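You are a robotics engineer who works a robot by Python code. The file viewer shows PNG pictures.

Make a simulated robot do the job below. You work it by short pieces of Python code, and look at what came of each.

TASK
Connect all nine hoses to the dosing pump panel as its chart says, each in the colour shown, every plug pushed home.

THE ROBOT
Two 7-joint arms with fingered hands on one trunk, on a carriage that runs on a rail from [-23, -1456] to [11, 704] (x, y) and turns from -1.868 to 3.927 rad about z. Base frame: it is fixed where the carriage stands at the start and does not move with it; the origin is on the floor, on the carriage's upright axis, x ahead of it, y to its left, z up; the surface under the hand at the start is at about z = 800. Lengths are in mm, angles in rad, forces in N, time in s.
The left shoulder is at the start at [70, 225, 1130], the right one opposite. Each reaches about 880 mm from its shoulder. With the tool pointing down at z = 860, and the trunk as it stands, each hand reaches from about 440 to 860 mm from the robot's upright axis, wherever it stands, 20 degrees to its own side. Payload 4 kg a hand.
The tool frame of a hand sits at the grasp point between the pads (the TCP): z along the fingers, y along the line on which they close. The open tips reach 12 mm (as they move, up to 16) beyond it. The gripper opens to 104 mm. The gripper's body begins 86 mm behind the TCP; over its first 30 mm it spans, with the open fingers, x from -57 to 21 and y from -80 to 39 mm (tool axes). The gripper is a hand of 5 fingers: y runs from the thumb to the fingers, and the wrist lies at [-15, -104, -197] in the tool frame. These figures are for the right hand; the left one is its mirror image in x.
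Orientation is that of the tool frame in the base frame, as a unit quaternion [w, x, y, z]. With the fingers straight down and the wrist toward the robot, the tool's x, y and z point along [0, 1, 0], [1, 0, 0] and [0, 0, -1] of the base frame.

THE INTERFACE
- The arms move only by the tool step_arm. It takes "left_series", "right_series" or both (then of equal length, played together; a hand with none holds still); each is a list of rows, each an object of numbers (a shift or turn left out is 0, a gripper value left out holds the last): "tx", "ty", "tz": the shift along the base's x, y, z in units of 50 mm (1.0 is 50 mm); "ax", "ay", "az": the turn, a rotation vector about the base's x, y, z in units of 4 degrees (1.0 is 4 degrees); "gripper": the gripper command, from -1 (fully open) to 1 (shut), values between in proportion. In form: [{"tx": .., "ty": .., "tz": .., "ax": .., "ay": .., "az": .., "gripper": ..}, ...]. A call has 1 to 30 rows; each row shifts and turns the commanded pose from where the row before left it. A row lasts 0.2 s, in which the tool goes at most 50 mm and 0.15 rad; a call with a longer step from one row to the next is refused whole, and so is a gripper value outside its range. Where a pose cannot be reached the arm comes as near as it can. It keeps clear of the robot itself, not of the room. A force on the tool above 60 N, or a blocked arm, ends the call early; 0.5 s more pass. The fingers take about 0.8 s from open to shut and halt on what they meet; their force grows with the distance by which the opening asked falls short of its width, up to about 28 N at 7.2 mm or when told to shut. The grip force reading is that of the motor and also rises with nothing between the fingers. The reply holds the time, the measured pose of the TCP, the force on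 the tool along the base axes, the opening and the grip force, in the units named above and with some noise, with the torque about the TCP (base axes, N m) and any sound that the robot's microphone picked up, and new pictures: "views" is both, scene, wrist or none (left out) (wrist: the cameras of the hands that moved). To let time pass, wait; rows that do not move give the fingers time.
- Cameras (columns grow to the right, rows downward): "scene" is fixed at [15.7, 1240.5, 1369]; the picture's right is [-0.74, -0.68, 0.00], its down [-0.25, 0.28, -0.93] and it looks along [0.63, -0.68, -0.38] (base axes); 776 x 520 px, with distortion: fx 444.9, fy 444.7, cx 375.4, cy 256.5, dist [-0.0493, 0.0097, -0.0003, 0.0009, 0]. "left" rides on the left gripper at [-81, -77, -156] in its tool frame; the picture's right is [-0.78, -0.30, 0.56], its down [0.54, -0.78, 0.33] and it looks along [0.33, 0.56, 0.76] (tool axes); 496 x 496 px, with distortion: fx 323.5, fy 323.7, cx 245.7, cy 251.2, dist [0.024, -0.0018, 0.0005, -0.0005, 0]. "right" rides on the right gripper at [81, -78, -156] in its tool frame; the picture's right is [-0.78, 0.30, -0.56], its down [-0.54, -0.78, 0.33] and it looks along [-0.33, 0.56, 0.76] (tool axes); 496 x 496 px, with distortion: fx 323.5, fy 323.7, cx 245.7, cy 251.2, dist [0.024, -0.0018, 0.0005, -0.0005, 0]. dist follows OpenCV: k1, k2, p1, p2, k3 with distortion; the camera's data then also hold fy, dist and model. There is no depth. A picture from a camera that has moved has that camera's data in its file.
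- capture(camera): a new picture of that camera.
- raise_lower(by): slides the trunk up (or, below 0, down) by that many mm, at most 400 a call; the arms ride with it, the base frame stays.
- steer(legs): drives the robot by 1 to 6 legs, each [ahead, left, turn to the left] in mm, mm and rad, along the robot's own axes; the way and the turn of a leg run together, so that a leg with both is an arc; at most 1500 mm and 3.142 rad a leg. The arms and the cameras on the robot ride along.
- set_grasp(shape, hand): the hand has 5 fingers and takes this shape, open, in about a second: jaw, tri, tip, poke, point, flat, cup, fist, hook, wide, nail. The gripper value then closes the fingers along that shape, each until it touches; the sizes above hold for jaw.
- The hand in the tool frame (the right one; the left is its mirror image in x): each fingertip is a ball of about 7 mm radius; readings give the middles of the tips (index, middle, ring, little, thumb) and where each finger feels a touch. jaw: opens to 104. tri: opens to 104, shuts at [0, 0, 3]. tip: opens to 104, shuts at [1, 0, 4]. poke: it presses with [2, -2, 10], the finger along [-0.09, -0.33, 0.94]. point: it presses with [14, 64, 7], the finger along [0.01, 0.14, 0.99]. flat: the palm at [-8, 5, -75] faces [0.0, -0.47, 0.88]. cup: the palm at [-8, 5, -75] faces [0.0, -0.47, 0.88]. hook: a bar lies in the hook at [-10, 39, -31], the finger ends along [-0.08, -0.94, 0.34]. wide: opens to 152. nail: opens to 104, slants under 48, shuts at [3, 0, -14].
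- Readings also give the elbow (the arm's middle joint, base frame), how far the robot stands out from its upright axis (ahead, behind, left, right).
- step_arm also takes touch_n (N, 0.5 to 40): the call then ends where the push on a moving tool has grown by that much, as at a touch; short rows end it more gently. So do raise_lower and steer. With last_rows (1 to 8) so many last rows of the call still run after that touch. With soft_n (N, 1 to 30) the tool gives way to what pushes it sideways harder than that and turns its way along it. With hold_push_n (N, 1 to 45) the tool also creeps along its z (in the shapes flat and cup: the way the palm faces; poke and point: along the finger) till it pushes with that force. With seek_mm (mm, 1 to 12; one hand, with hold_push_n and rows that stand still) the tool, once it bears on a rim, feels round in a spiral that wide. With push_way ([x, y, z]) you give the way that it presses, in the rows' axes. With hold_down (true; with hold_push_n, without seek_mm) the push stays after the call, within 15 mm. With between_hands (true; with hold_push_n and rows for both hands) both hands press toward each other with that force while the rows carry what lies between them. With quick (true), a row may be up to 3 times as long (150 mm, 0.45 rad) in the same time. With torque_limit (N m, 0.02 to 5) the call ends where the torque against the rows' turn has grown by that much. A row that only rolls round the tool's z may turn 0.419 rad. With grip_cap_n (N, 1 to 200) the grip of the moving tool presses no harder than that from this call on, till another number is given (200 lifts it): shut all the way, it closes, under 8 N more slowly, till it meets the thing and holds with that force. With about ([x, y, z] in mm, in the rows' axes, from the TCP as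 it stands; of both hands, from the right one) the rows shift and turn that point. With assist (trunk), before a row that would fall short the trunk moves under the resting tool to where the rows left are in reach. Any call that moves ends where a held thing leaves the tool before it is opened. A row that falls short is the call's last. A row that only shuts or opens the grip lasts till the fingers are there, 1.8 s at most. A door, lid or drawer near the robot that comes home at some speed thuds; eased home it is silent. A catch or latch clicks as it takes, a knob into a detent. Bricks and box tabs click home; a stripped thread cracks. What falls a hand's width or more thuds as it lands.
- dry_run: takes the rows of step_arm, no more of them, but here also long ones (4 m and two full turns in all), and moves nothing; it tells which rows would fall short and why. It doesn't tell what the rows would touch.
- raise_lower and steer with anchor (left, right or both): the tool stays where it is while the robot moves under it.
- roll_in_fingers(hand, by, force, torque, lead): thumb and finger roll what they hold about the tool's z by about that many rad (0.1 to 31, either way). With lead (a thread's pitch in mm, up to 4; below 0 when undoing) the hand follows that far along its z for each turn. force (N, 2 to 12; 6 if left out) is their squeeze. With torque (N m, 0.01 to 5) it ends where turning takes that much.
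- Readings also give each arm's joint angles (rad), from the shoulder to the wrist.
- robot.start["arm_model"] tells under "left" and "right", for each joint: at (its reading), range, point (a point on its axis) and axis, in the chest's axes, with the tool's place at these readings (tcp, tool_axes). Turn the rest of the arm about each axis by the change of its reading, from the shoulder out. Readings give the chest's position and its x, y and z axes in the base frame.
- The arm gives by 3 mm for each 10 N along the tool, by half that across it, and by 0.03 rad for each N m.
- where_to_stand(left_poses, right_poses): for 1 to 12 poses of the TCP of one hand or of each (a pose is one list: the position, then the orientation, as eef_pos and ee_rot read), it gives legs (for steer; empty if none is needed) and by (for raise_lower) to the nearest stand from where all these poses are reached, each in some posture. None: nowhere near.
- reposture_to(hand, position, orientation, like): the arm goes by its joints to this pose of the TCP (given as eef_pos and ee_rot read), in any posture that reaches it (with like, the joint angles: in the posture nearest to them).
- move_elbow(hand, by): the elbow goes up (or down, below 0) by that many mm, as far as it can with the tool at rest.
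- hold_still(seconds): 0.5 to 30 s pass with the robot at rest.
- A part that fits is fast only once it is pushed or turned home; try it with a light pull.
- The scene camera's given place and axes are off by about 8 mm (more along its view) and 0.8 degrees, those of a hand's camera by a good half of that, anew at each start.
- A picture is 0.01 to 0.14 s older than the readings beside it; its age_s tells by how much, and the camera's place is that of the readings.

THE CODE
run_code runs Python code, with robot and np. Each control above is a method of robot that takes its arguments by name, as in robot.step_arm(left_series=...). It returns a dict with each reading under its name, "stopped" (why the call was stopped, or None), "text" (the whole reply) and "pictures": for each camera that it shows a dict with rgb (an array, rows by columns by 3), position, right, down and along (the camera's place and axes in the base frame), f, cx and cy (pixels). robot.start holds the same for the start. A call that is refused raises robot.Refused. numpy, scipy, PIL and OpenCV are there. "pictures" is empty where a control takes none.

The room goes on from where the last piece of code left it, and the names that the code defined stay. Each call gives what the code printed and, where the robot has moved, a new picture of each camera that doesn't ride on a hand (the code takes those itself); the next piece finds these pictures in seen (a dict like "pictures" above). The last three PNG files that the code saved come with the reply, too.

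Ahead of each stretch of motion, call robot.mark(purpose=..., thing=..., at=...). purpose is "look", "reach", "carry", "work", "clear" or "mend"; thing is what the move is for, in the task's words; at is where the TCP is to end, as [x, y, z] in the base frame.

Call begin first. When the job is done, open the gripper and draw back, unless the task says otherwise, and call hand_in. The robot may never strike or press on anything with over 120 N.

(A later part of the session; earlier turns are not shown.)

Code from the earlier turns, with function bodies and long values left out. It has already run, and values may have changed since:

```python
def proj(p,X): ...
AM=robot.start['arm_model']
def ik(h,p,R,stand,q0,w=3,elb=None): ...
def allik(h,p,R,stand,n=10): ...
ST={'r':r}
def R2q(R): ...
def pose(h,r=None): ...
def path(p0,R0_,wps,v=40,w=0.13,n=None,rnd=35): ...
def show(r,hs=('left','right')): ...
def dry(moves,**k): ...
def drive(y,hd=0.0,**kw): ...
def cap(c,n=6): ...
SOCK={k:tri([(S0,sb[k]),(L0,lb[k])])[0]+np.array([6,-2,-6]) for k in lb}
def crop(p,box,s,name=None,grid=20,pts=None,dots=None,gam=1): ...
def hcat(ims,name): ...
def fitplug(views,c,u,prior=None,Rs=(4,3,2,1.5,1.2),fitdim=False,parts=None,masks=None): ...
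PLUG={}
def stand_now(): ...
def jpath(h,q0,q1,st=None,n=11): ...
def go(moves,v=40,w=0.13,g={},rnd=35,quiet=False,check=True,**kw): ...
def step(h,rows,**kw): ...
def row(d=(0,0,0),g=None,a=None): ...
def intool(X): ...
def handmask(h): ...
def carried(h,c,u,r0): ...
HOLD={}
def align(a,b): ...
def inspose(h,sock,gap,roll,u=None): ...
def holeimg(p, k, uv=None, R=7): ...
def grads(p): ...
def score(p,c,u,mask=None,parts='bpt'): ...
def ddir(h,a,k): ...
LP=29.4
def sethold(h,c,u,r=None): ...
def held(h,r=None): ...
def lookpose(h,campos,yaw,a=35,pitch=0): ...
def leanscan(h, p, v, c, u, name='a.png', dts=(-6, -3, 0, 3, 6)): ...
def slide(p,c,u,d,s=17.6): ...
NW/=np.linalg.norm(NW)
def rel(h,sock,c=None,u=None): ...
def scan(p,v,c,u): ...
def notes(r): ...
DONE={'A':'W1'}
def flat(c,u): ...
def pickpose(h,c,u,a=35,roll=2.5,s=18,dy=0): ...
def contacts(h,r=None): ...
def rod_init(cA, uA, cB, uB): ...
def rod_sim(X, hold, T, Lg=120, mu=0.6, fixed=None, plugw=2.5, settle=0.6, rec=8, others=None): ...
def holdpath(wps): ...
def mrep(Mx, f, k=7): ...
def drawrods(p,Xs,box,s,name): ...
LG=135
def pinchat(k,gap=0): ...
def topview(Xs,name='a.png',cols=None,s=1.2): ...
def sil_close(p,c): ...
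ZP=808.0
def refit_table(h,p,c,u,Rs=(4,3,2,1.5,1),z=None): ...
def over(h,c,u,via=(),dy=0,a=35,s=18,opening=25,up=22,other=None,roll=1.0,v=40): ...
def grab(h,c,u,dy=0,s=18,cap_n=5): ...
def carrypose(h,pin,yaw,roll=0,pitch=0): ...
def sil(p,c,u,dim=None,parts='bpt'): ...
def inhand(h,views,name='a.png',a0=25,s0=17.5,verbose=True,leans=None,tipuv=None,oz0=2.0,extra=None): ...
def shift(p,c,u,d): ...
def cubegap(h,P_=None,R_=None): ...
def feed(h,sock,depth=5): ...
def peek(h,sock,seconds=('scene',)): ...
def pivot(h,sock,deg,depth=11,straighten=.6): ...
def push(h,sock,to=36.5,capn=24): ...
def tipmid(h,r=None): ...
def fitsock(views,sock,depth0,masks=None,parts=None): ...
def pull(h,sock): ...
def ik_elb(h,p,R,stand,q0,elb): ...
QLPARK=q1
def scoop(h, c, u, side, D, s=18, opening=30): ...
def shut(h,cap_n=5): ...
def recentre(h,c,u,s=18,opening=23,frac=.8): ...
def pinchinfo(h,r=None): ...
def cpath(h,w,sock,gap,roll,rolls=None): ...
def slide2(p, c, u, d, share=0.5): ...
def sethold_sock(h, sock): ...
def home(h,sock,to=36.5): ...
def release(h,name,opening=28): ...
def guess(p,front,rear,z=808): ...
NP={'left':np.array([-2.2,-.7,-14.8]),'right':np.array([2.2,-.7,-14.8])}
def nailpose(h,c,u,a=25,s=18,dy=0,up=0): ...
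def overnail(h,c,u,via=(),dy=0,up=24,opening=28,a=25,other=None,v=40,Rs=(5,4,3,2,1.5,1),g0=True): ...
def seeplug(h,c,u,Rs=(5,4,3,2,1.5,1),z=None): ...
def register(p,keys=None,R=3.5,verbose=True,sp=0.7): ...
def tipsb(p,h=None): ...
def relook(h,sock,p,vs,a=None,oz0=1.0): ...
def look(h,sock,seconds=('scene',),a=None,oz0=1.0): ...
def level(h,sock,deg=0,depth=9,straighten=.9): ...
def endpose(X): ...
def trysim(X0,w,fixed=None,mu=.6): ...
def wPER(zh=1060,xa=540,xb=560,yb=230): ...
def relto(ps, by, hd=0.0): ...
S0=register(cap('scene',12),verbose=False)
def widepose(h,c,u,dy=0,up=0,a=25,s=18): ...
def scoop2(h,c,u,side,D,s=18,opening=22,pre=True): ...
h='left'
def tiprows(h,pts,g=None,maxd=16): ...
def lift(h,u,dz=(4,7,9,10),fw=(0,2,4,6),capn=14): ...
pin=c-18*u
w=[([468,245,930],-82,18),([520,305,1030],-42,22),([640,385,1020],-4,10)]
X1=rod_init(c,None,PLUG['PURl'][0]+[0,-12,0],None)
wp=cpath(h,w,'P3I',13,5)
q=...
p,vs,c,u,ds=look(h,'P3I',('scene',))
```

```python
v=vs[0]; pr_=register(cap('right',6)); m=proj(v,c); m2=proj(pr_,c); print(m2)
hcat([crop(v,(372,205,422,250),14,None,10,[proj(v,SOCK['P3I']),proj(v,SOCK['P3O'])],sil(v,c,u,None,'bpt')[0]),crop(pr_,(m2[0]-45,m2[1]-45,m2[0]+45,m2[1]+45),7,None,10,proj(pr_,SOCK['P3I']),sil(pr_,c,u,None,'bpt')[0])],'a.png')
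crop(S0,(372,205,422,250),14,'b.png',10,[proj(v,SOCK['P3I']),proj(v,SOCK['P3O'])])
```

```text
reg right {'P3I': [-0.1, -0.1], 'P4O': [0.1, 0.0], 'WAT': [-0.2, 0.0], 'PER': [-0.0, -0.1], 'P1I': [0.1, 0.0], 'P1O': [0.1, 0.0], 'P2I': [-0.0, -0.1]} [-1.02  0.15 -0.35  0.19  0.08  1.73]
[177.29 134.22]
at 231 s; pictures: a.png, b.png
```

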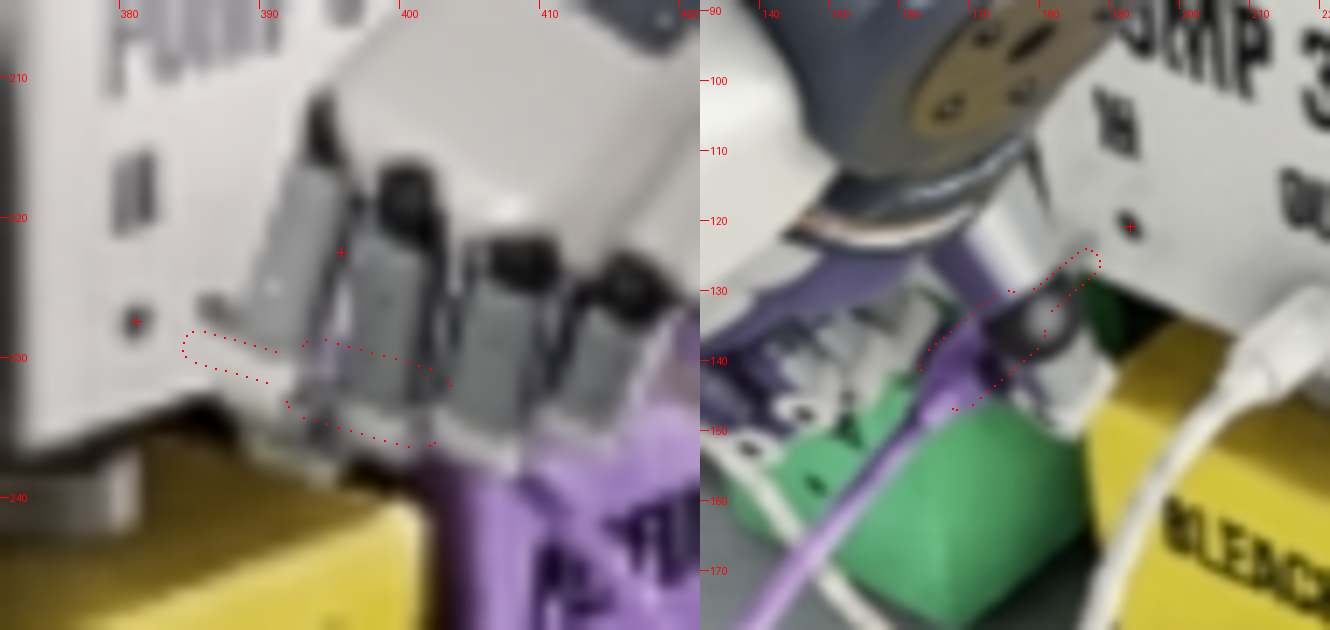

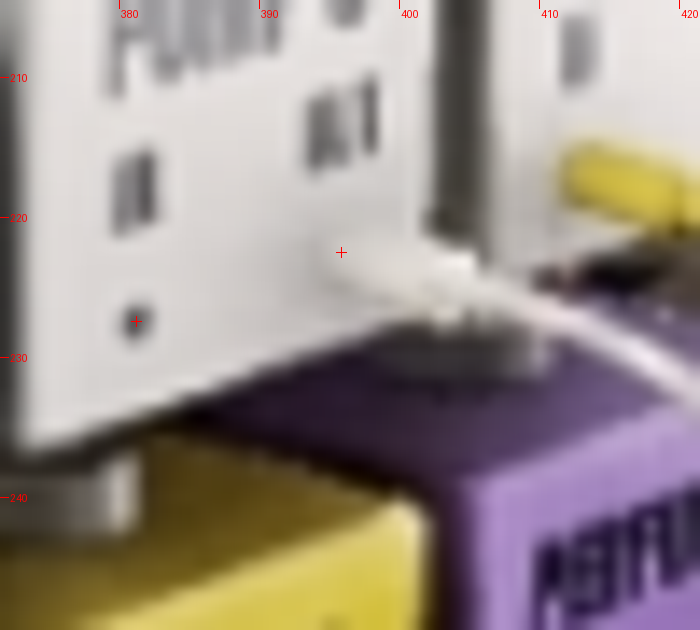

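```python
def scan2(p,v,c,u,lo=-16,hi=8):
    ds=np.arange(lo,hi+.1,.5); sc=np.array([score(v,*slide(p,c,u,d),None,'pt') for d in ds]); w=np.clip(sc-(sc.max()-4),0,None); d=(w*ds).sum()/w.sum()
    print('scan',v['cam'],round(d,1),sc[::2].round().astype(int)); return d
d=scan2(p,v,c,u); d2=scan2(p,pr_,c,u)
c1,u1=slide2(p,c,u,d,.3); print(rel(h,'P3I',c1,u1))
c2,u2=inhand(h,[p],a0=11,s0=18.5,leans=(7,10,13),name=None,oz0=0.5); print(rel(h,'P3I',c2,u2))
m=proj(p,c+8*u)
hcat([crop(p,(m[0]-75,m[1]-50,m[0]+75,m[1]+50),4.5,None,20,proj(p,SOCK['P3I']),sil(p,c1,u1,None,'bptcF')[0]),crop(v,(376,215,401,240),18,None,10,[proj(v,SOCK['P3I'])],sil(v,c1,u1,None,'bpt')[0]),crop(pr_,(155,110,200,155),10,None,10,proj(pr_,SOCK['P3I']),sil(pr_,c1,u1,None,'bpt')[0])],'a.png')
```

```text
scan scene -8.0 [ 7  7  7  6  7 15 25 31 33 31 24 16 15 17 14 17 20 22 24 26 25 23 22 24 24]
scan right -5.4 [ 4  4  4  6 10 13 16 18 20 21 20 20 19 19 18 18 17 16 15 14 13 12 11 12 12]
(array([-14.85,  -2.3 ,   6.14]), array([0.63, 6.96]))
  alts [(85.3, 11.3, 4.7), (82.0, 11.8, -1.4), (82.0, 11.8, -1.4), (82.0, 11.8, -1.4), (82.0, 11.8, -1.4), (82.0, 11.8, -1.4)]
tip [760.97 390.47 989.33] pitch 10.3 yaw -1.7 | lean,skew,grip,oy,oz [11.32 -3.92 18.09  2.22  4.69]
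(array([-15.7 ,  -1.35,   2.8 ]), array([-0.79, 10.29]))
at 231 s; pictures: a.png
```

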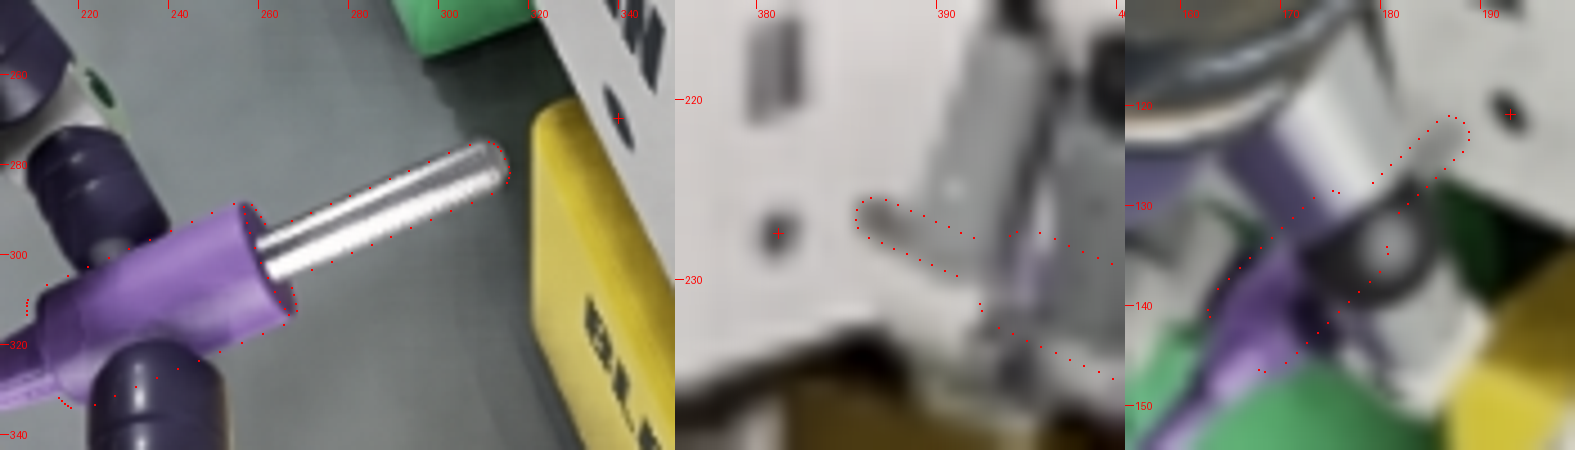

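```python
c1,u1=slide2(p,c,u,-7.6,.1); print(rel(h,'P3I',c1,u1)); sethold(h,c1,u1,p['r'])
robot.mark(purpose="work",thing="purple hose",at=pinchat('P3I',0).round().tolist())
feed(h,'P3I',5); p=peek(h,'P3I',('scene','right'))
```

```text
(array([-14.81,  -2.17,   5.79]), array([0.1, 8.4]))
at the hole [-3.03  0.42  0.98] [0.11 8.65]
fed [2.74 2.11 0.58] [0.11 8.65] [0.1, 0.4, -0.1] [] cube 5.1
at 234 s; pictures: scene, a.png
```

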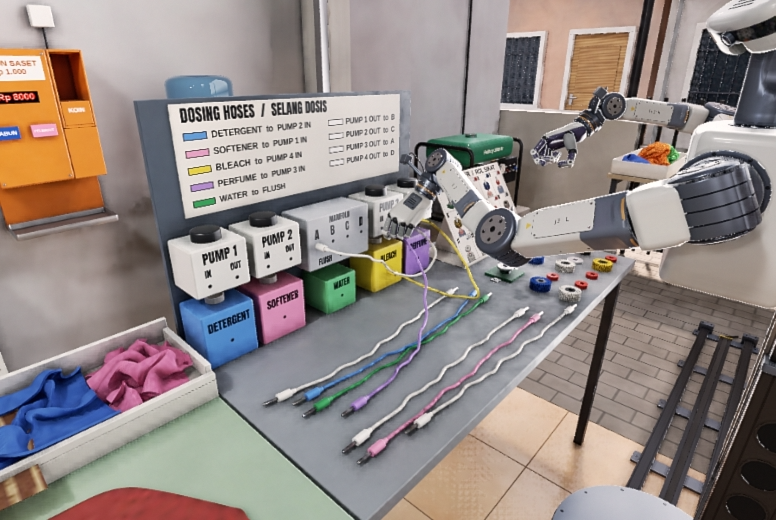

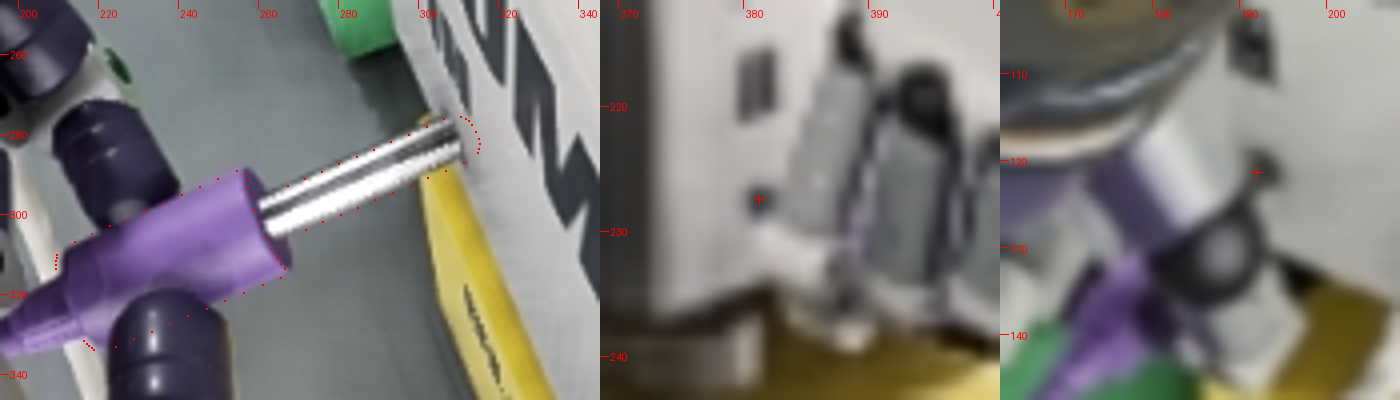

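```python
level(h,'P3I',0,depth=9); ok=home(h,'P3I'); print(ok); p=peek(h,'P3I',('scene','right'))
```

```text
level [ 8.62 -1.9  -0.78] [-0.25  0.79] [-0.8, 1.0, -0.6] cube -0.2 []
  pinch: out [0.7 1.6] tips [ -2.6  10.9 -13. ] [ -3.1 -14.6 -15.3] w 7.6 gf 6.7
  pinch: out [1.4 0.9] tips [ -3.   10.2 -12.4] [  0.8 -12.9 -15.3] w 7.7 gf 23.9
half [20.79  0.69  0.57] [-9.7, 0.4, 2.2] []
  pinch: out [0.6 1.4] tips [ -3.   10.2 -12.4] [  0.8 -12.9 -15.3] w 7.7 gf 23.8
push [35.    0.12  0.37] [-10.91, 1.47, 1.6] ['heard: snap']
pull [31.57 -0.91 -0.51] [6.82, 1.62, 2.98] []
True
at 241 s; pictures: scene, a.png
```

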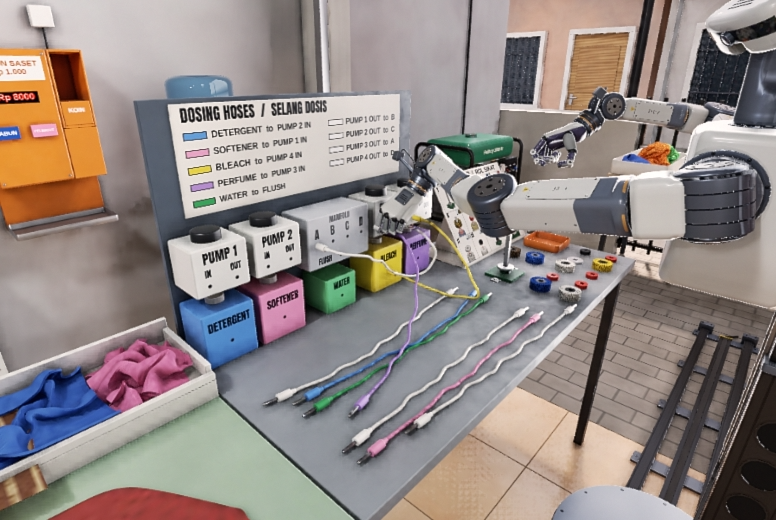

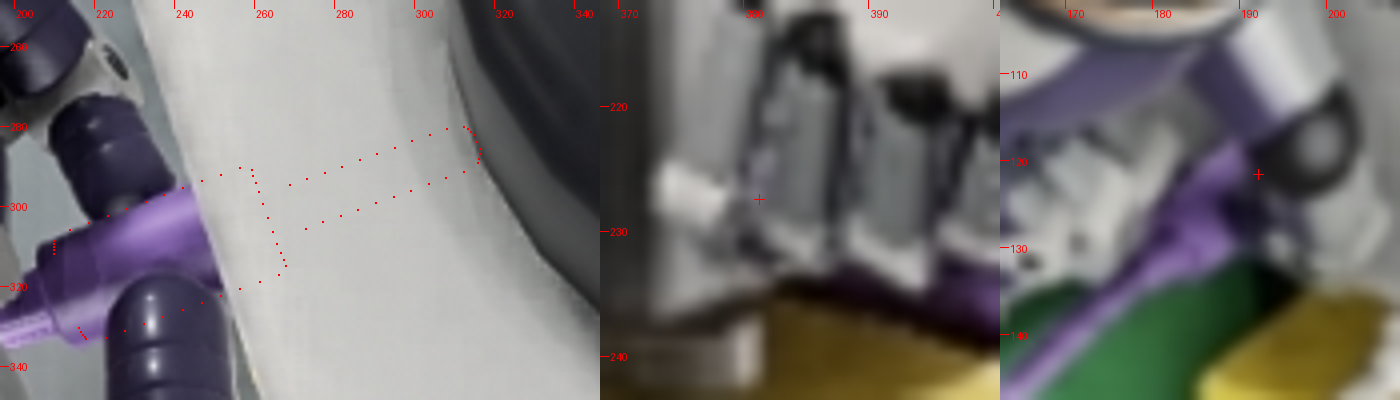

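```python
DONE['P3I']='PUR'
cl,ul=PLUG['GRNl']; cr,ur=PLUG['GRNr']; GL=rod_init(cl,None,cr,None); GR=rod_init(cr,None,cl,None); pl0=cl-18*ul; pr0=cr-18*ur
endW=[([715,542,930],0,10),(pinchat('WAT',41),0,0),(pinchat('WAT',0),0,0)]
opts={
 'red r->WAT':(GR,[(pr0,-90,0),([490,230,900],-85,15),([560,300,1040],-40,25),([660,480,1040],0,20)]+endW),
 'lime r->WAT high':(GR,[(pr0,-90,0),([490,230,950],-85,25),([560,300,1200],-40,35),([660,480,1150],0,30)]+endW),
 'blue l->WAT':(GL,[(pl0,90,0),([520,860,900],85,15),([600,780,1020],30,25),([680,600,1020],-10,20)]+endW),
 'magenta l high':(GL,[(pl0,90,0),([520,900,950],90,25),([560,920,1250],70,45),([640,860,1440],20,60),([600,740,1400],0,55),([560,600,1200],0,35),([660,542,1020],0,20)]+endW),
 'orange l mid':(GL,[(pl0,90,0),([520,900,950],90,25),([540,930,1200],70,35),([600,750,1280],10,40),([640,580,1150],0,30),([690,542,1000],0,20)]+endW)}
Xs=[];FR={}
for k,(X_,w) in opts.items(): print(k); X,FR[k]=trysim(X_,w); Xs.append(X)
topview(Xs); topview(FR['magenta l high'],'b.png')
```

```text
red r->WAT
(array([520., 824., 804.]), 56) yaw max 30.2 end 11.7 | pitch max 25.2 end -15.2 [ -5. -13.   2.  12.  27.  17.  12.] [-12. -20. -24. -18. -13. -17. -15.]
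lime r->WAT high
(array([471., 716., 804.]), 65) yaw max 39.1 end 22.7 | pitch max 26.6 end -15.8 [-5. -8. -7.  9. 28. 35. 23.] [ -9. -19. -27. -22. -11. -24. -16.]
blue l->WAT
(array([513., 251., 804.]), -58) yaw max 30.4 end -10.6 | pitch max 23.9 end -15.2 [  4.  11.   3. -10. -27. -14. -11.] [-13. -19. -23. -17. -13. -15. -15.]
magenta l high
(array([558., 837., 804.]), 48) yaw max 20.2 end 10.0 | pitch max 24.2 end -15.1 [ 1.  3.  1.  3.  8. 19. 10.] [-12. -13. -11. -16. -21. -19. -15.]
orange l mid
(array([416., 519., 804.]), -94) yaw max 40.4 end -30.8 | pitch max 25.5 end -17.0 [  1.   4.   3.  -9. -23. -33. -31.] [-10. -18. -23. -23.  -9.   2. -17.]
at 241 s; pictures: a.png, b.png
```

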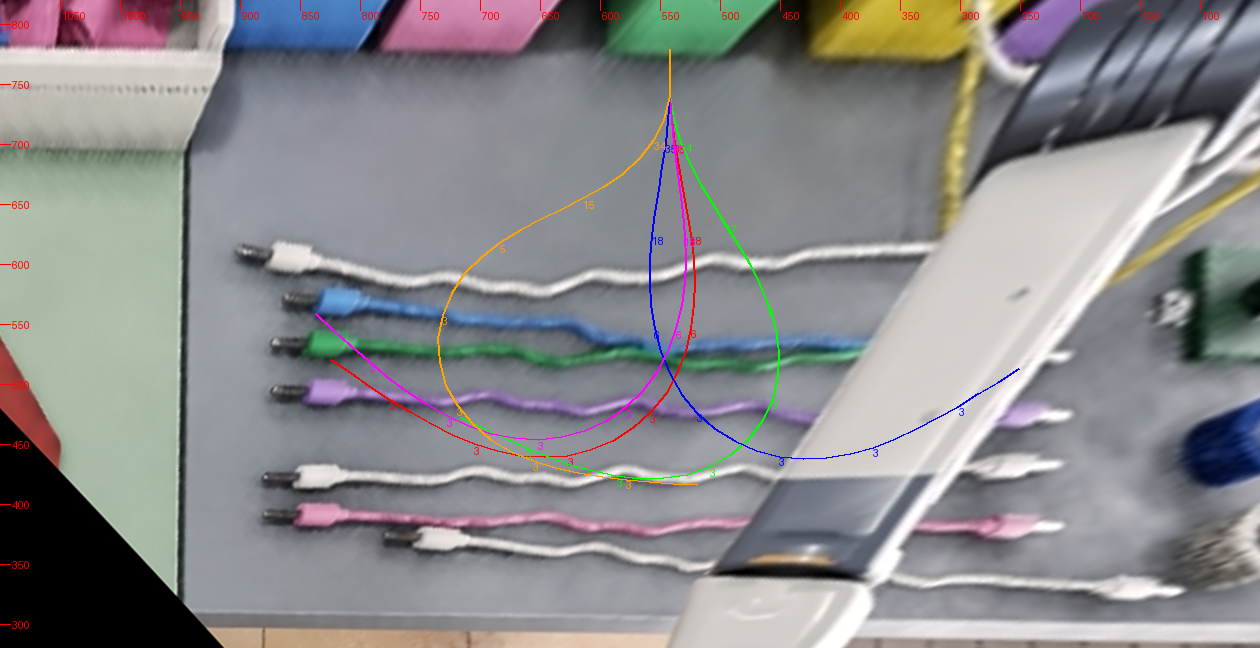

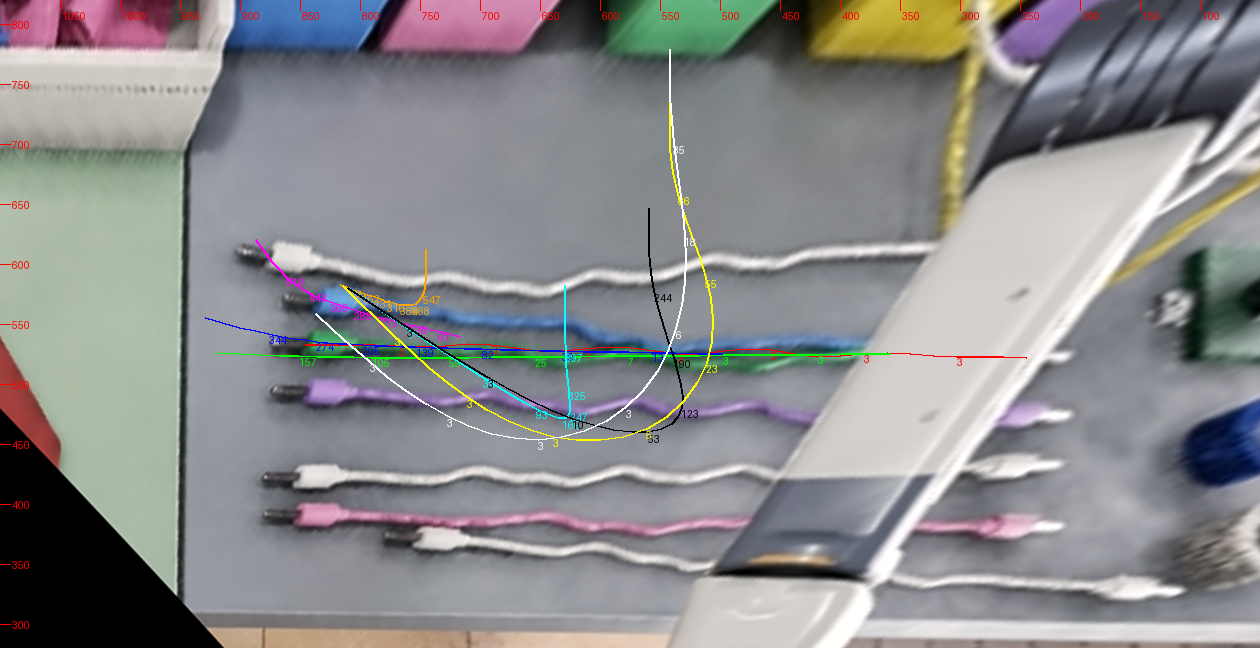

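```python
S0=register(cap('scene',12),verbose=False)
crop(S0,(290,370,400,440),10,'b.png',10)
c,u=guess(S0,(353,411),(360,402)); c,u,i=fitplug([S0],c,u,prior=lambda c,u:[(c[2]-ZP)/.1,u[2]/.005],Rs=(8,6,4,3,2)); print(c,u,i); PLUG['PURl']=(c,u)
crop(S0,(290,370,400,440),10,'b.png',10,None,sil(S0,c,u)[0])
XP=X=None
cP,uP=PLUG['PURr']; X1=rod_init(cP,None,np.array([492.,835,808]),None)
XP,_=trysim(X1,[(cP-18*uP,-94,3),([468,245,930],-82,18),([520,305,1030],-42,22),([640,385,1020],-4,10),(pinchat('P3I',0),0,0)])
XP=XP[::-1].copy(); f,T=holdpath([(XP[0]-18*(XP[0]-XP[2])/np.linalg.norm(XP[0]-XP[2]),endpose(XP[::-1])[1]),(c-18*u,np.degrees(np.arctan2(u[1],u[0])))]); XP,_,_=rod_sim(XP,f,T,LG,.6,fixed=(SOCK['P3I'],NW))
p0=c-18*u; y0=np.degrees(np.arctan2(u[1],u[0])); endP=[([690,212,865],-3,3),(pinchat('PER',41),0,0)]
opts={'red':[(p0,y0,0),(p0+[5,0,90],85,15),([530,700,1030],55,20),([540,480,1080],10,20),([520,270,1020],-25,15),([580,190,920],-15,8)]+endP,
'lime':[(p0,y0,0),(p0+[5,0,90],85,15),([560,700,1100],55,35),([600,480,1200],10,50),([540,260,1120],-25,40),([580,170,950],-15,15)]+endP,
'blue':[(p0,y0,0),(p0+[5,-20,90],85,15),([500,650,1100],60,40),([460,450,1220],10,60),([470,240,1120],-40,45),([560,160,950],-25,15)]+endP,
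'magenta':[(p0,y0,0),(p0+[5,0,90],70,15),([600,700,1030],20,20),([650,480,1100],-10,25),([600,270,1080],-25,25),([600,170,950],-15,8)]+endP}
Xs=[]
for k,w in opts.items(): print(k); X,FR[k]=trysim(XP,w,(SOCK['P3I'],NW)); Xs.append(X)
topview(Xs+[XP]); topview(FR['lime'],'c.png')
```

```text
[476.  805.1 808. ] [-0.18  0.98  0.  ] {'rms': [0.43], 'n': [27], 'dim': array([], dtype=float64)}
(array([468., 787., 804.]), 99) yaw max 14.0 end -10.2 | pitch max 34.9 end -34.5 [ -4.  -7. -14.  -9.  -8. -10. -10.] [-11. -17. -24. -29. -31. -32. -34.]
red
(array([777., 392., 987.]), -1) yaw max 10.6 end 0.3 | pitch max 32.9 end -24.1 [ 9.  2.  1.  3. -1. -3.  0.] [-16. -25. -24. -27. -31. -27. -24.]
lime
(array([777., 392., 987.]), -1) yaw max 10.2 end 0.3 | pitch max 32.1 end -24.1 [ 7. -1. -4.  4.  2. -4.  0.] [-14. -15.  -5.  -8. -22. -31. -24.]
blue
(array([777., 392., 987.]), -1) yaw max 7.9 end 0.3 | pitch max 33.8 end -24.1 [ 5.  0.  1.  1. -2. -4.  0.] [-15. -12.  -6. -12. -24. -30. -24.]
magenta
(array([777., 392., 987.]), -1) yaw max 20.3 end 0.1 | pitch max 32.7 end -24.1 [18.  8. -4.  6.  7. -3.  0.] [-15. -23. -17. -10. -25. -32. -24.]
at 241 s; pictures: b.png, a.png, c.png
```

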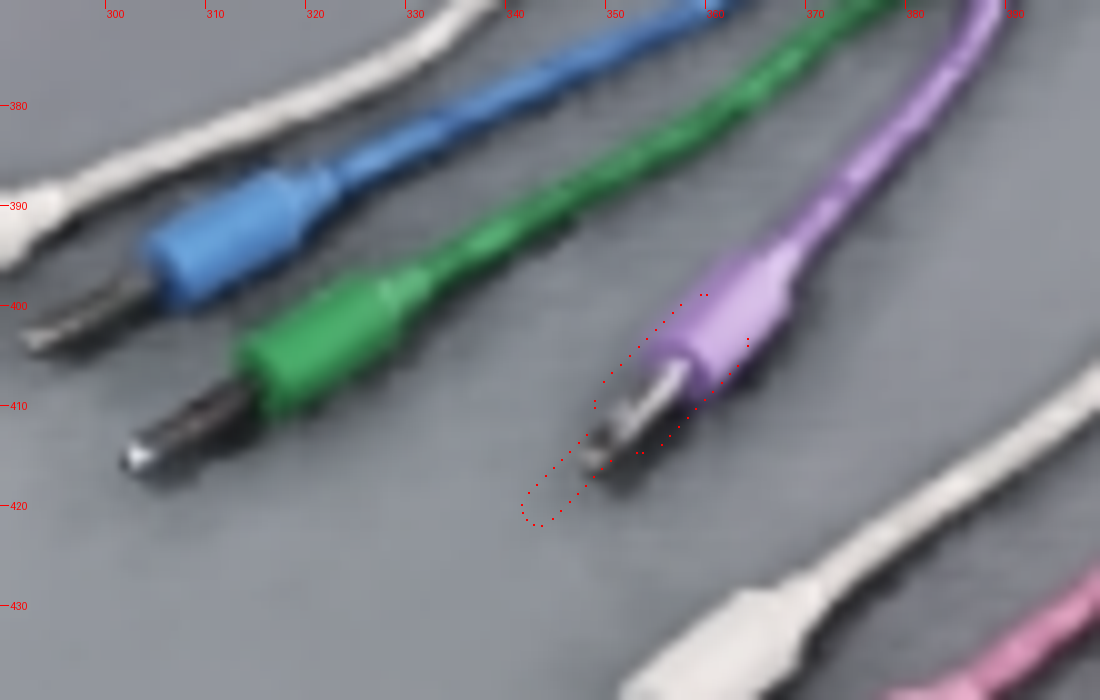

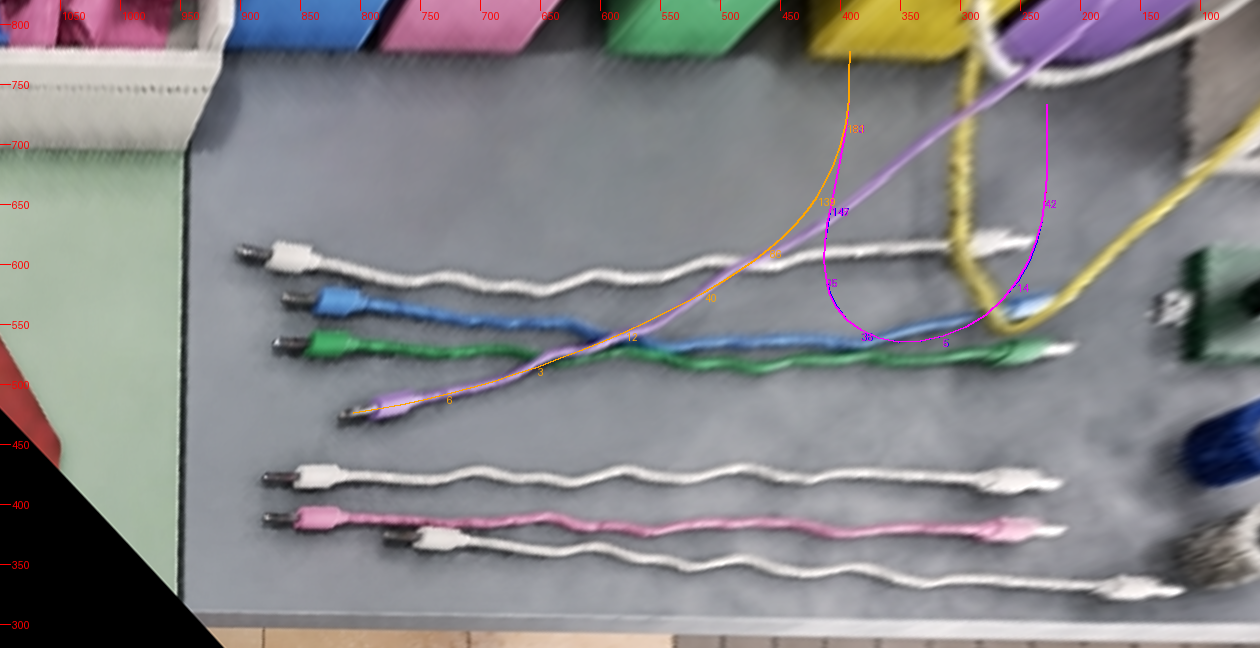

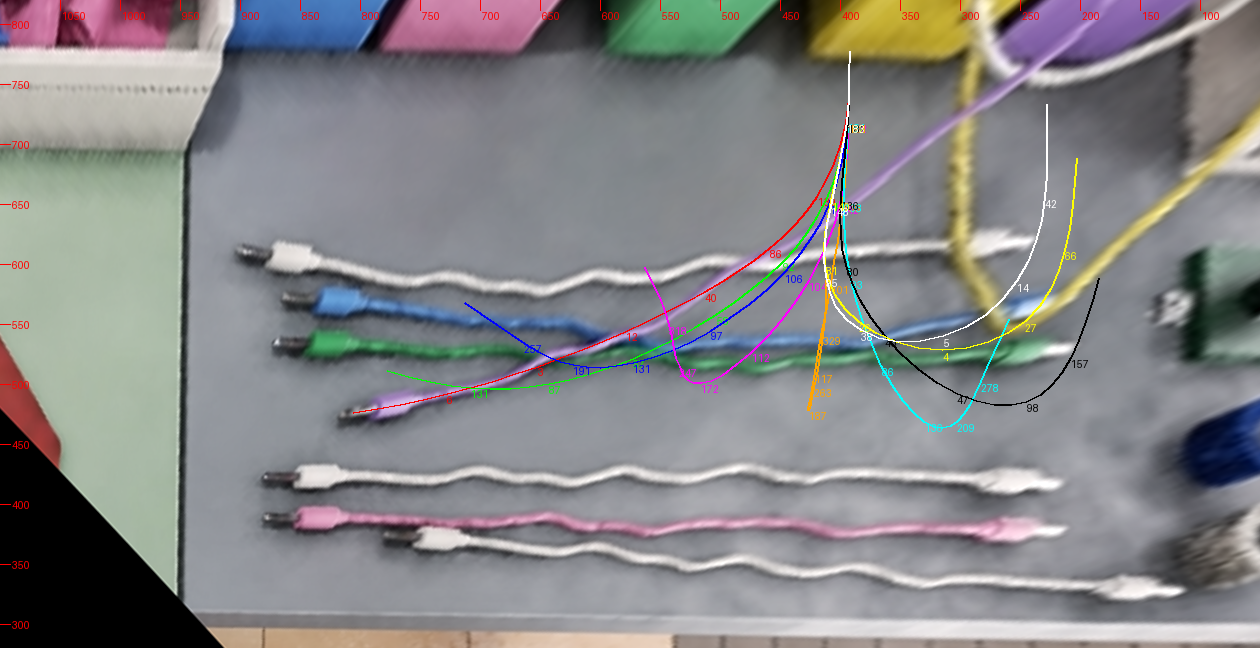

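```python
c,u=guess(S0,(357.5,406),(366,397.5)); c,u,i=fitplug([S0],c,u,prior=lambda c,u:[(c[2]-ZP)/.1,u[2]/.005],Rs=(4,3,2)); print(c,u,i); PLUG['PURl']=(c,u)
def nomhold(h,a):
    sg=1 if h=='right' else -1; ut=np.array([sg*np.cos(np.radians(a)),0,np.sin(np.radians(a))]); return (NP[h]+(18+LP)*ut,ut)
HOLD['right']=nomhold('right',31)
for by in (300,400,500):
    print(by,'PER'); ps=inspose('right','PER',-LP,35); print(ps[0],cubegap('right',*ps)); allik('right',*ps,(by,0,1200),6)
for by in (500,560,620):
    print(by,'pick'); allik('right',*nailpose('right',c,u),(by,0,1200),6)
print(np.array(AM['right']['range']))
```

```text
[479.32 788.51 808.  ] [-0.19  0.98  0.  ] {'rms': [0.22], 'n': [47], 'dim': array([], dtype=float64)}
300 PER
[762.12 234.25 838.55] (np.float64(8.831076301785902), array([ 748.04,  196.78, 1045.79]))
    [ 0.95  0.01 -0.69  0.86  0.25 -1.35  2.43] m 0.41 elb [ 361.   85. 1016.] wr [ 648.  229. 1031.]
    [ 1.35  0.16 -1.73  0.86 -2.03  1.06 -0.34] m 0.56 elb [ 405.   41. 1123.] wr [ 648.  229. 1031.]
    [ 0.86 -0.33  0.12  0.86  2.67  1.31 -1.09] m 0.07 elb [ 332.  182. 1003.] wr [ 648.  229. 1031.]
400 PER
[762.12 234.25 838.55] (np.float64(8.831076301785902), array([ 748.04,  196.78, 1045.79]))
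    [ 1.34  0.39 -1.7   0.99 -2.03  1.03 -0.44] m 0.79 elb [ 388.   65. 1124.] wr [ 648.  229. 1031.]
    [ 0.86  0.14 -0.48  0.99  0.21 -1.38  2.23] m 0.54 elb [343. 138. 993.] wr [ 648.  229. 1031.]
500 PER
[762.12 234.25 838.55] (np.float64(8.831076301785902), array([ 748.04,  196.78, 1045.79]))
    [ 1.31  0.56 -1.63  1.   -1.99  0.97 -0.63] m 0.87 elb [ 364.  112. 1122.] wr [ 648.  229. 1031.]
500 pick
    [ 0.85 -0.16 -1.44  1.27  0.28 -1.01  1.5 ] m 0.24 elb [326. 349. 981.] wr [400. 661. 967.]
560 pick
    [ 0.79  0.01 -1.38  1.48  0.27 -1.05  1.44] m 0.41 elb [319. 350. 962.] wr [400. 661. 967.]
620 pick
    [ 1.08  0.19 -1.73  1.64 -2.76  0.94 -1.36] m 0.11 elb [ 371.  349. 1038.] wr [400. 661. 967.]
    [ 0.71  0.17 -1.29  1.64  0.28 -1.06  1.36] m 0.57 elb [301. 356. 948.] wr [400. 661. 967.]
[[-1.15  2.97]
 [-0.4   2.57]
 [-2.57  2.57]
 [ 0.03  2.51]
 [-2.86  2.86]
 [-2.01  2.01]
 [-3.    3.  ]]
at 241 s; pictures: none, as the robot has not moved
```

```python
def LPARK(by,dy=420): return lookpose('left',[340,by+dy,1070],-25,35,22)
h='left'; LP_=relto(LPARK(560),560); print(LP_[0])
P_,R_=pose(h); up=-R_[:,2]; mid=([560,520,1060],None)
dry({h:[(P_+25*up-4*NW,None),(P_+60*up-55*NW,None),mid,LP_]},rnd=20)
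wp=release(h,'purple hose')
go({h:wp+[mid,LP_]},rnd=20)
```

```text
[446.56 610.13 937.29]
25 rows: every row is in reach
left fingertips at the last pose, as now bent (base frame): [[449.0, 613.0, 954.0], [444.0, 656.0, 977.0], [450.0, 671.0, 972.0], [455.0, 683.0, 970.0], [429.0, 623.0, 946.0]]
Traceback (most recent call last):
  File "code116", line 6, in <module>
    go({h:wp+[mid,LP_]},rnd=20)
    ~~^^^^^^^^^^^^^^^^^^^^^^^^^
  File "code18", line 7, in go
    if 'every row is in reach' not in t: raise RuntimeError(t[:600])
                                         ^^^^^^^^^^^^^^^^^^^^^^^^^^^
RuntimeError: left hand would fall short: row 25 (row 25: joint 3, 5 at its end (1 is at the shoulder); short by 3.0 mm and 0.035 rad; another posture of the arm reaches the last pose; with assist the robot looks for a place from which the rows are in reach)
left fingertips at the last pose, as now bent (base frame): [[465.0, 609.0, 960.0], [447.0, 651.0, 972.0], [453.0, 669.0, 971.0], [458.0, 681.0, 967.0], [425.0, 627.0, 943.0]]
at 242 s; pictures: scene
```

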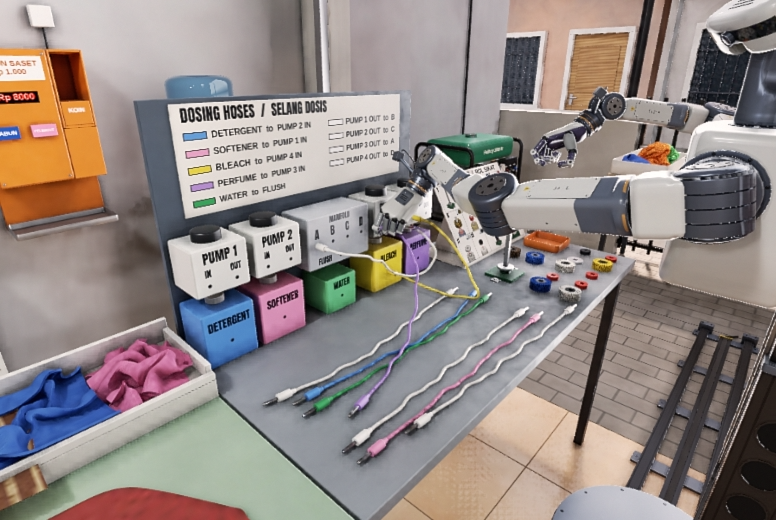

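```python
go({h:wp+[(wp[-1][0]+[-45,35,30],None)]},rnd=20)
q0=np.array(ST['r']['left_joint angles']); q1,e,el=ik_elb(h,*LP_,stand_now(),QLPARK,[130,640,900]); print(q1,e,el); jpath(h,q0,q1)
```

```text
left [ 642.4  429.3 1057. ] F [-0.5 -0.2 -0.3] w 29.1 gf 0.0 q [ 1.6   0.41 -1.5   1.5   1.01 -2.    2.67] elb [ 393.  614. 1220.]
  | left joints allow a turn about the tool's z of: [2.269, -0.349]
  err [ 1.88 -2.1  -1.25] 
[ 0.09  0.39  0.65  1.8   1.49 -1.71 -0.45] 0.00789943779768428 [119.41 631.96 897.13]
  tcp [ 643.  430. 1059.] wr [ 559.  339. 1245.] elb [ 394.  612. 1217.]
  tcp [ 613.  381. 1032.] wr [ 554.  344. 1244.] elb [ 392.  612. 1173.]
  tcp [ 584.  347. 1021.] wr [ 553.  364. 1242.] elb [ 385.  612. 1129.]
  tcp [ 560.  332. 1021.] wr [ 555.  397. 1235.] elb [ 371.  614. 1087.]
  tcp [ 542.  334. 1024.] wr [ 556.  441. 1220.] elb [ 350.  616. 1047.]
  tcp [ 530.  354. 1025.] wr [ 552.  494. 1197.] elb [ 324.  618. 1009.]
  tcp [ 521.  387. 1018.] wr [ 540.  553. 1167.] elb [292. 621. 976.]
  tcp [ 512.  432. 1005.] wr [ 516.  615. 1132.] elb [255. 624. 947.]
  tcp [498. 485. 984.] wr [ 478.  677. 1096.] elb [213. 627. 924.]
  tcp [477. 545. 960.] wr [ 426.  736. 1064.] elb [168. 630. 907.]
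  tcp [447. 610. 937.] wr [ 360.  789. 1040.] elb [119. 632. 897.]
at 244 s; pictures: scene
```

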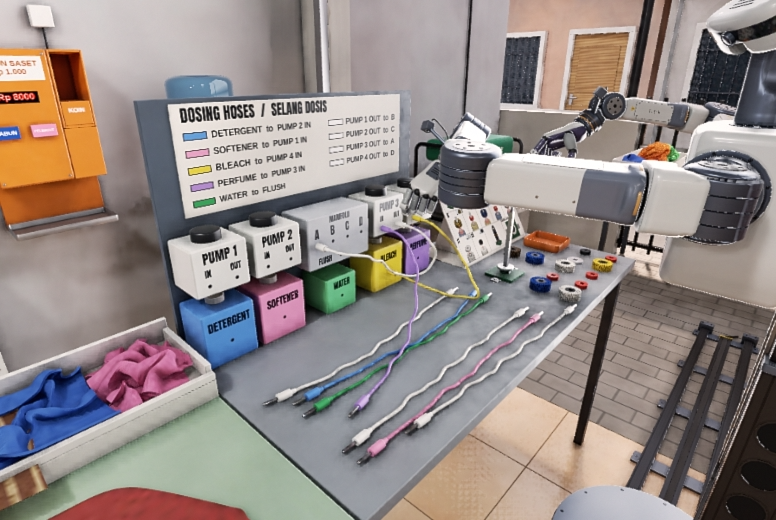

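```python
def repost(h,ps,like):
    r=robot.reposture_to(hand=h,position=[float(x) for x in ps[0]],orientation=[float(x) for x in R2q(ps[1])],like=[float(x) for x in like]); ST['r']=r; show(r,(h,)); return r
repost('left',LP_,q1); QLP2=q1.copy()
c,u=PLUG['PURl']; robot.mark(purpose="reach",thing="purple hose",at=(c-18*u).round().tolist())
drive(560,0.0)
h='right'; tg=nailpose(h,c,u,25,18,0,24); print(pose(h)[0],tg[0])
dry({h:[(tg[0]+[-10,-50,110],tg[1]),tg]})
q=np.array(ST['r'][h+'_joint angles'])
for P_,R_ in path(*pose(h),[(tg[0]+[-10,-50,110],tg[1]),tg],v=80,w=.26)[1:]:
    q,e,m,pts=ik(h,P_,R_,stand_now(),q); print(P_.round(),q,'e %.1f m %.2f'%(e,m),'elb',pts[3].round(),'wr',pts[5].round())
```

```text
left [446.9 610.1 937.9] F [-0.3 -1.  -0.2] w 29.1 gf 0.2 q [-0.2   0.83  0.38  1.79  1.91 -1.18 -0.52] elb [ 48. 749. 980.]
[[7.57650371635401, 291.59256929381894, -0.001]] [7.5, 562.7, 0.005]
[ 465.   388.1 1144.2] [482.47 775.13 817.65]
15 rows: every row is in reach
right fingertips at the last pose, as now bent (base frame): [[505.0, 774.0, 830.0], [484.0, 746.0, 857.0], [484.0, 727.0, 858.0], [486.0, 714.0, 859.0], [462.0, 765.0, 832.0]]
[ 466.  417. 1126.] [ 1.39  1.23 -1.09  2.19 -1.5   1.01 -2.22] e 0.0 m 0.32 elb [ 207.   30. 1189.] wr [ 396.  272. 1281.]
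[ 467.  475. 1088.] [ 1.47  1.08 -1.3   2.25 -1.77  0.96 -1.96] e 0.0 m 0.27 elb [ 254.   53. 1191.] wr [ 395.  335. 1247.]
[ 468.  533. 1051.] [ 1.45  0.89 -1.4   2.25 -2.03  0.99 -1.73] e 0.0 m 0.27 elb [ 305.   93. 1179.] wr [ 394.  399. 1213.]
[ 470.  592. 1013.] [ 1.41  0.68 -1.48  2.19 -2.24  1.05 -1.55] e 0.0 m 0.33 elb [ 350.  146. 1163.] wr [ 392.  463. 1179.]
[471. 650. 976.] [ 1.41  0.48 -1.6   2.08 -2.38  1.08 -1.4 ] e 0.0 m 0.43 elb [ 384.  207. 1154.] wr [ 391.  527. 1145.]
[472. 707. 938.] [ 1.42  0.27 -1.71  1.93 -2.47  1.08 -1.28] e 0.0 m 0.40 elb [ 405.  273. 1150.] wr [ 390.  590. 1110.]
[476. 745. 884.] [ 1.32  0.14 -1.76  1.76 -2.57  1.04 -1.26] e 0.0 m 0.29 elb [ 404.  316. 1116.] wr [ 394.  631. 1057.]
[480. 765. 840.] [ 1.23  0.08 -1.78  1.62 -2.65  0.98 -1.27] e 0.0 m 0.22 elb [ 395.  338. 1085.] wr [ 398.  651. 1013.]
[482. 775. 818.] [ 1.18  0.04 -1.79  1.55 -2.68  0.95 -1.27] e 0.0 m 0.18 elb [ 390.  350. 1071.] wr [400. 661. 991.]
at 251 s; pictures: scene
```

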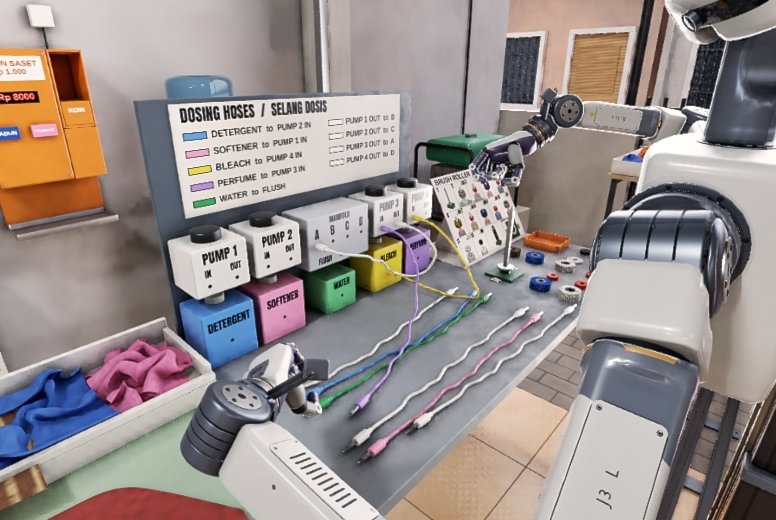

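```python
c,u,p=overnail(h,c,u,via=[(tg[0]+[-10,-50,110],tg[1])],opening=25)
```

```text
right [480.  773.9 818.6] F [ 0.2 -0.2 -0.1] w 25.5 gf 0.0 q [ 1.37 -0.03 -2.01  1.57 -2.62  0.87 -1.02] elb [ 413.  371. 1130.]
  | right joints allow a turn about the tool's z of: [1.396, -2.269]
  err [-2.47 -1.23  0.95] 0.08
plug [479.31 790.52 808.  ] [-0.2   0.98 -0.  ] yaw 101.8 [0.29] [53] tips [500.12 776.38 832.28] [460.8  767.49 832.85]
at 254 s; pictures: scene, a.png
```

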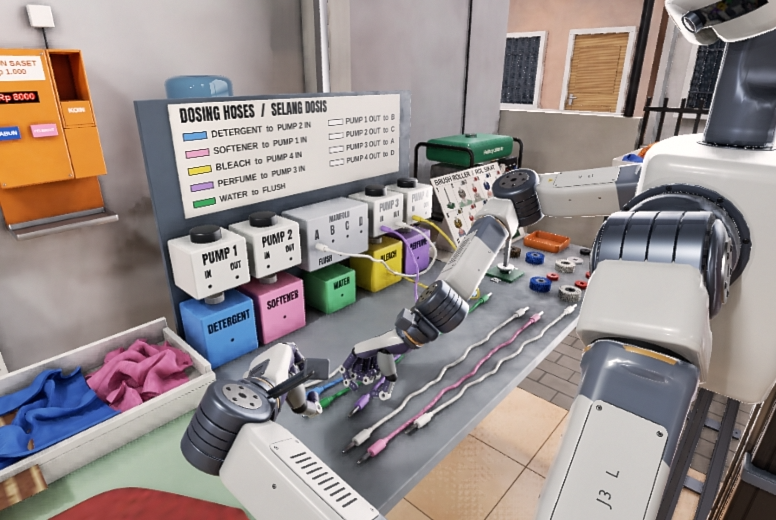

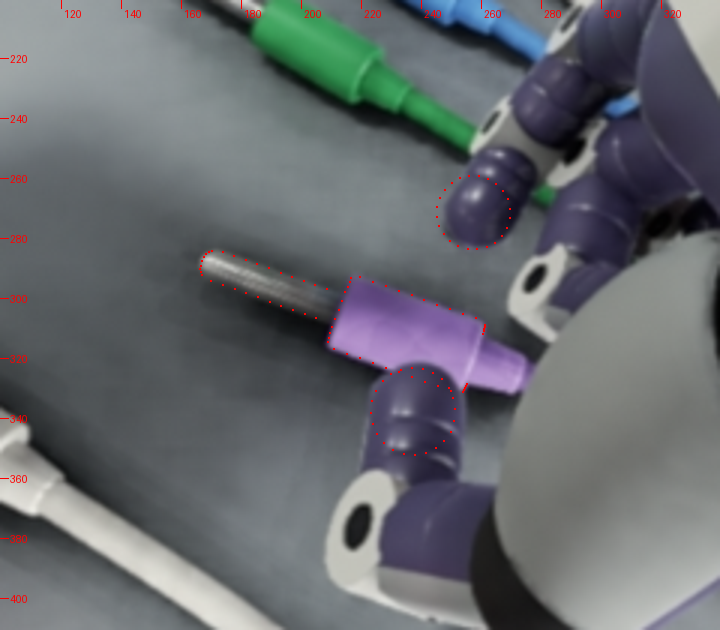

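```python
def down(h,c,u,s=18,dy=0,opening=None):
    P_,R_=pose(h); ey=R_[:,1]*[1,1,0];ey/=np.linalg.norm(ey); b=c-s*np.array([u[0],u[1],0])+dy*ey; b[2]=808
    rows=tiprows(h,[b+[0,0,15],b+[0,0,9],b+[0,0,5]],g=opening)+[row((0,0,-1.8))]*5
    r=step(h,rows,touch_n=3); contacts(h); print(' mid',tipmid(h),'want',b); return r
def take(h,u,name,sock,zmax=811.5):
    if tipmid(h)[2]>zmax+1: print('TOO HIGH'); return None
    shut(h); print(' mid',tipmid(h))
    if tipmid(h)[2]>zmax: print('TOO HIGH'); return None
    robot.mark(purpose="carry",thing=name,at=pinchat(sock,41).round().tolist())
    lift(h,u); p=register(cap(h,4),verbose=False); c,u=inhand(h,[p],a0=23,s0=18.5,oz0=1.0); sethold(h,c,u,p['r']); pinchinfo(h); return p
down(h,c,u,20); p=take(h,u,'purple hose','PER')
```

```text
tips [505.1 774.  807.9] [465.2 765.6 808.7] touch [None, None, None, None, [463.0, 764.5, 799.1]] F [-0.3, 0.4, 0.4] w 25.7 gf 0.1 ["stopped in row 8 (right hand): the force on the tool changed by as much as was asked; the commanded pose now lies on the row's line, as far along as the tool got"]
 mid [485.13 769.77 808.32] want [483.41 770.94 808.  ]
  tips [496.9 772.  806.6] [472.1 766.  809.1] touch [[494.0, 771.5, 805.5], None, None, None, [477.8, 766.8, 806.2]] F [0.3, -0.4, 3.4] w 10.2 gf 5.1 []
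 mid [484.45 768.99 807.85]
  tips [493.1 783.2 835.1] [469.  777.  837.6] touch [[489.1, 782.7, 836.2], None, None, None, [475.5, 779.0, 837.4]] F [-0.6, 0.0, -0.9] w 8.9 gf 5.8 []
  alts [(47.1, 21.8, 1.7), (46.8, 21.9, 1.7), (46.7, 21.8, 1.8), (46.7, 21.7, 1.7), (46.6, 21.8, 1.8), (39.4, 21.1, 1.2)]
tip [470.94 830.57 838.52] pitch 3.3 yaw 104.4 | lean,skew,grip,oy,oz [21.76 -3.75 19.97  1.56  1.7 ]
  pinch: out [-1.   0.2] tips [  3.1  10.4 -13. ] [  2.6 -14.5 -15.8] w 8.9 gf 5.8
at 260 s; pictures: scene, a.png
```

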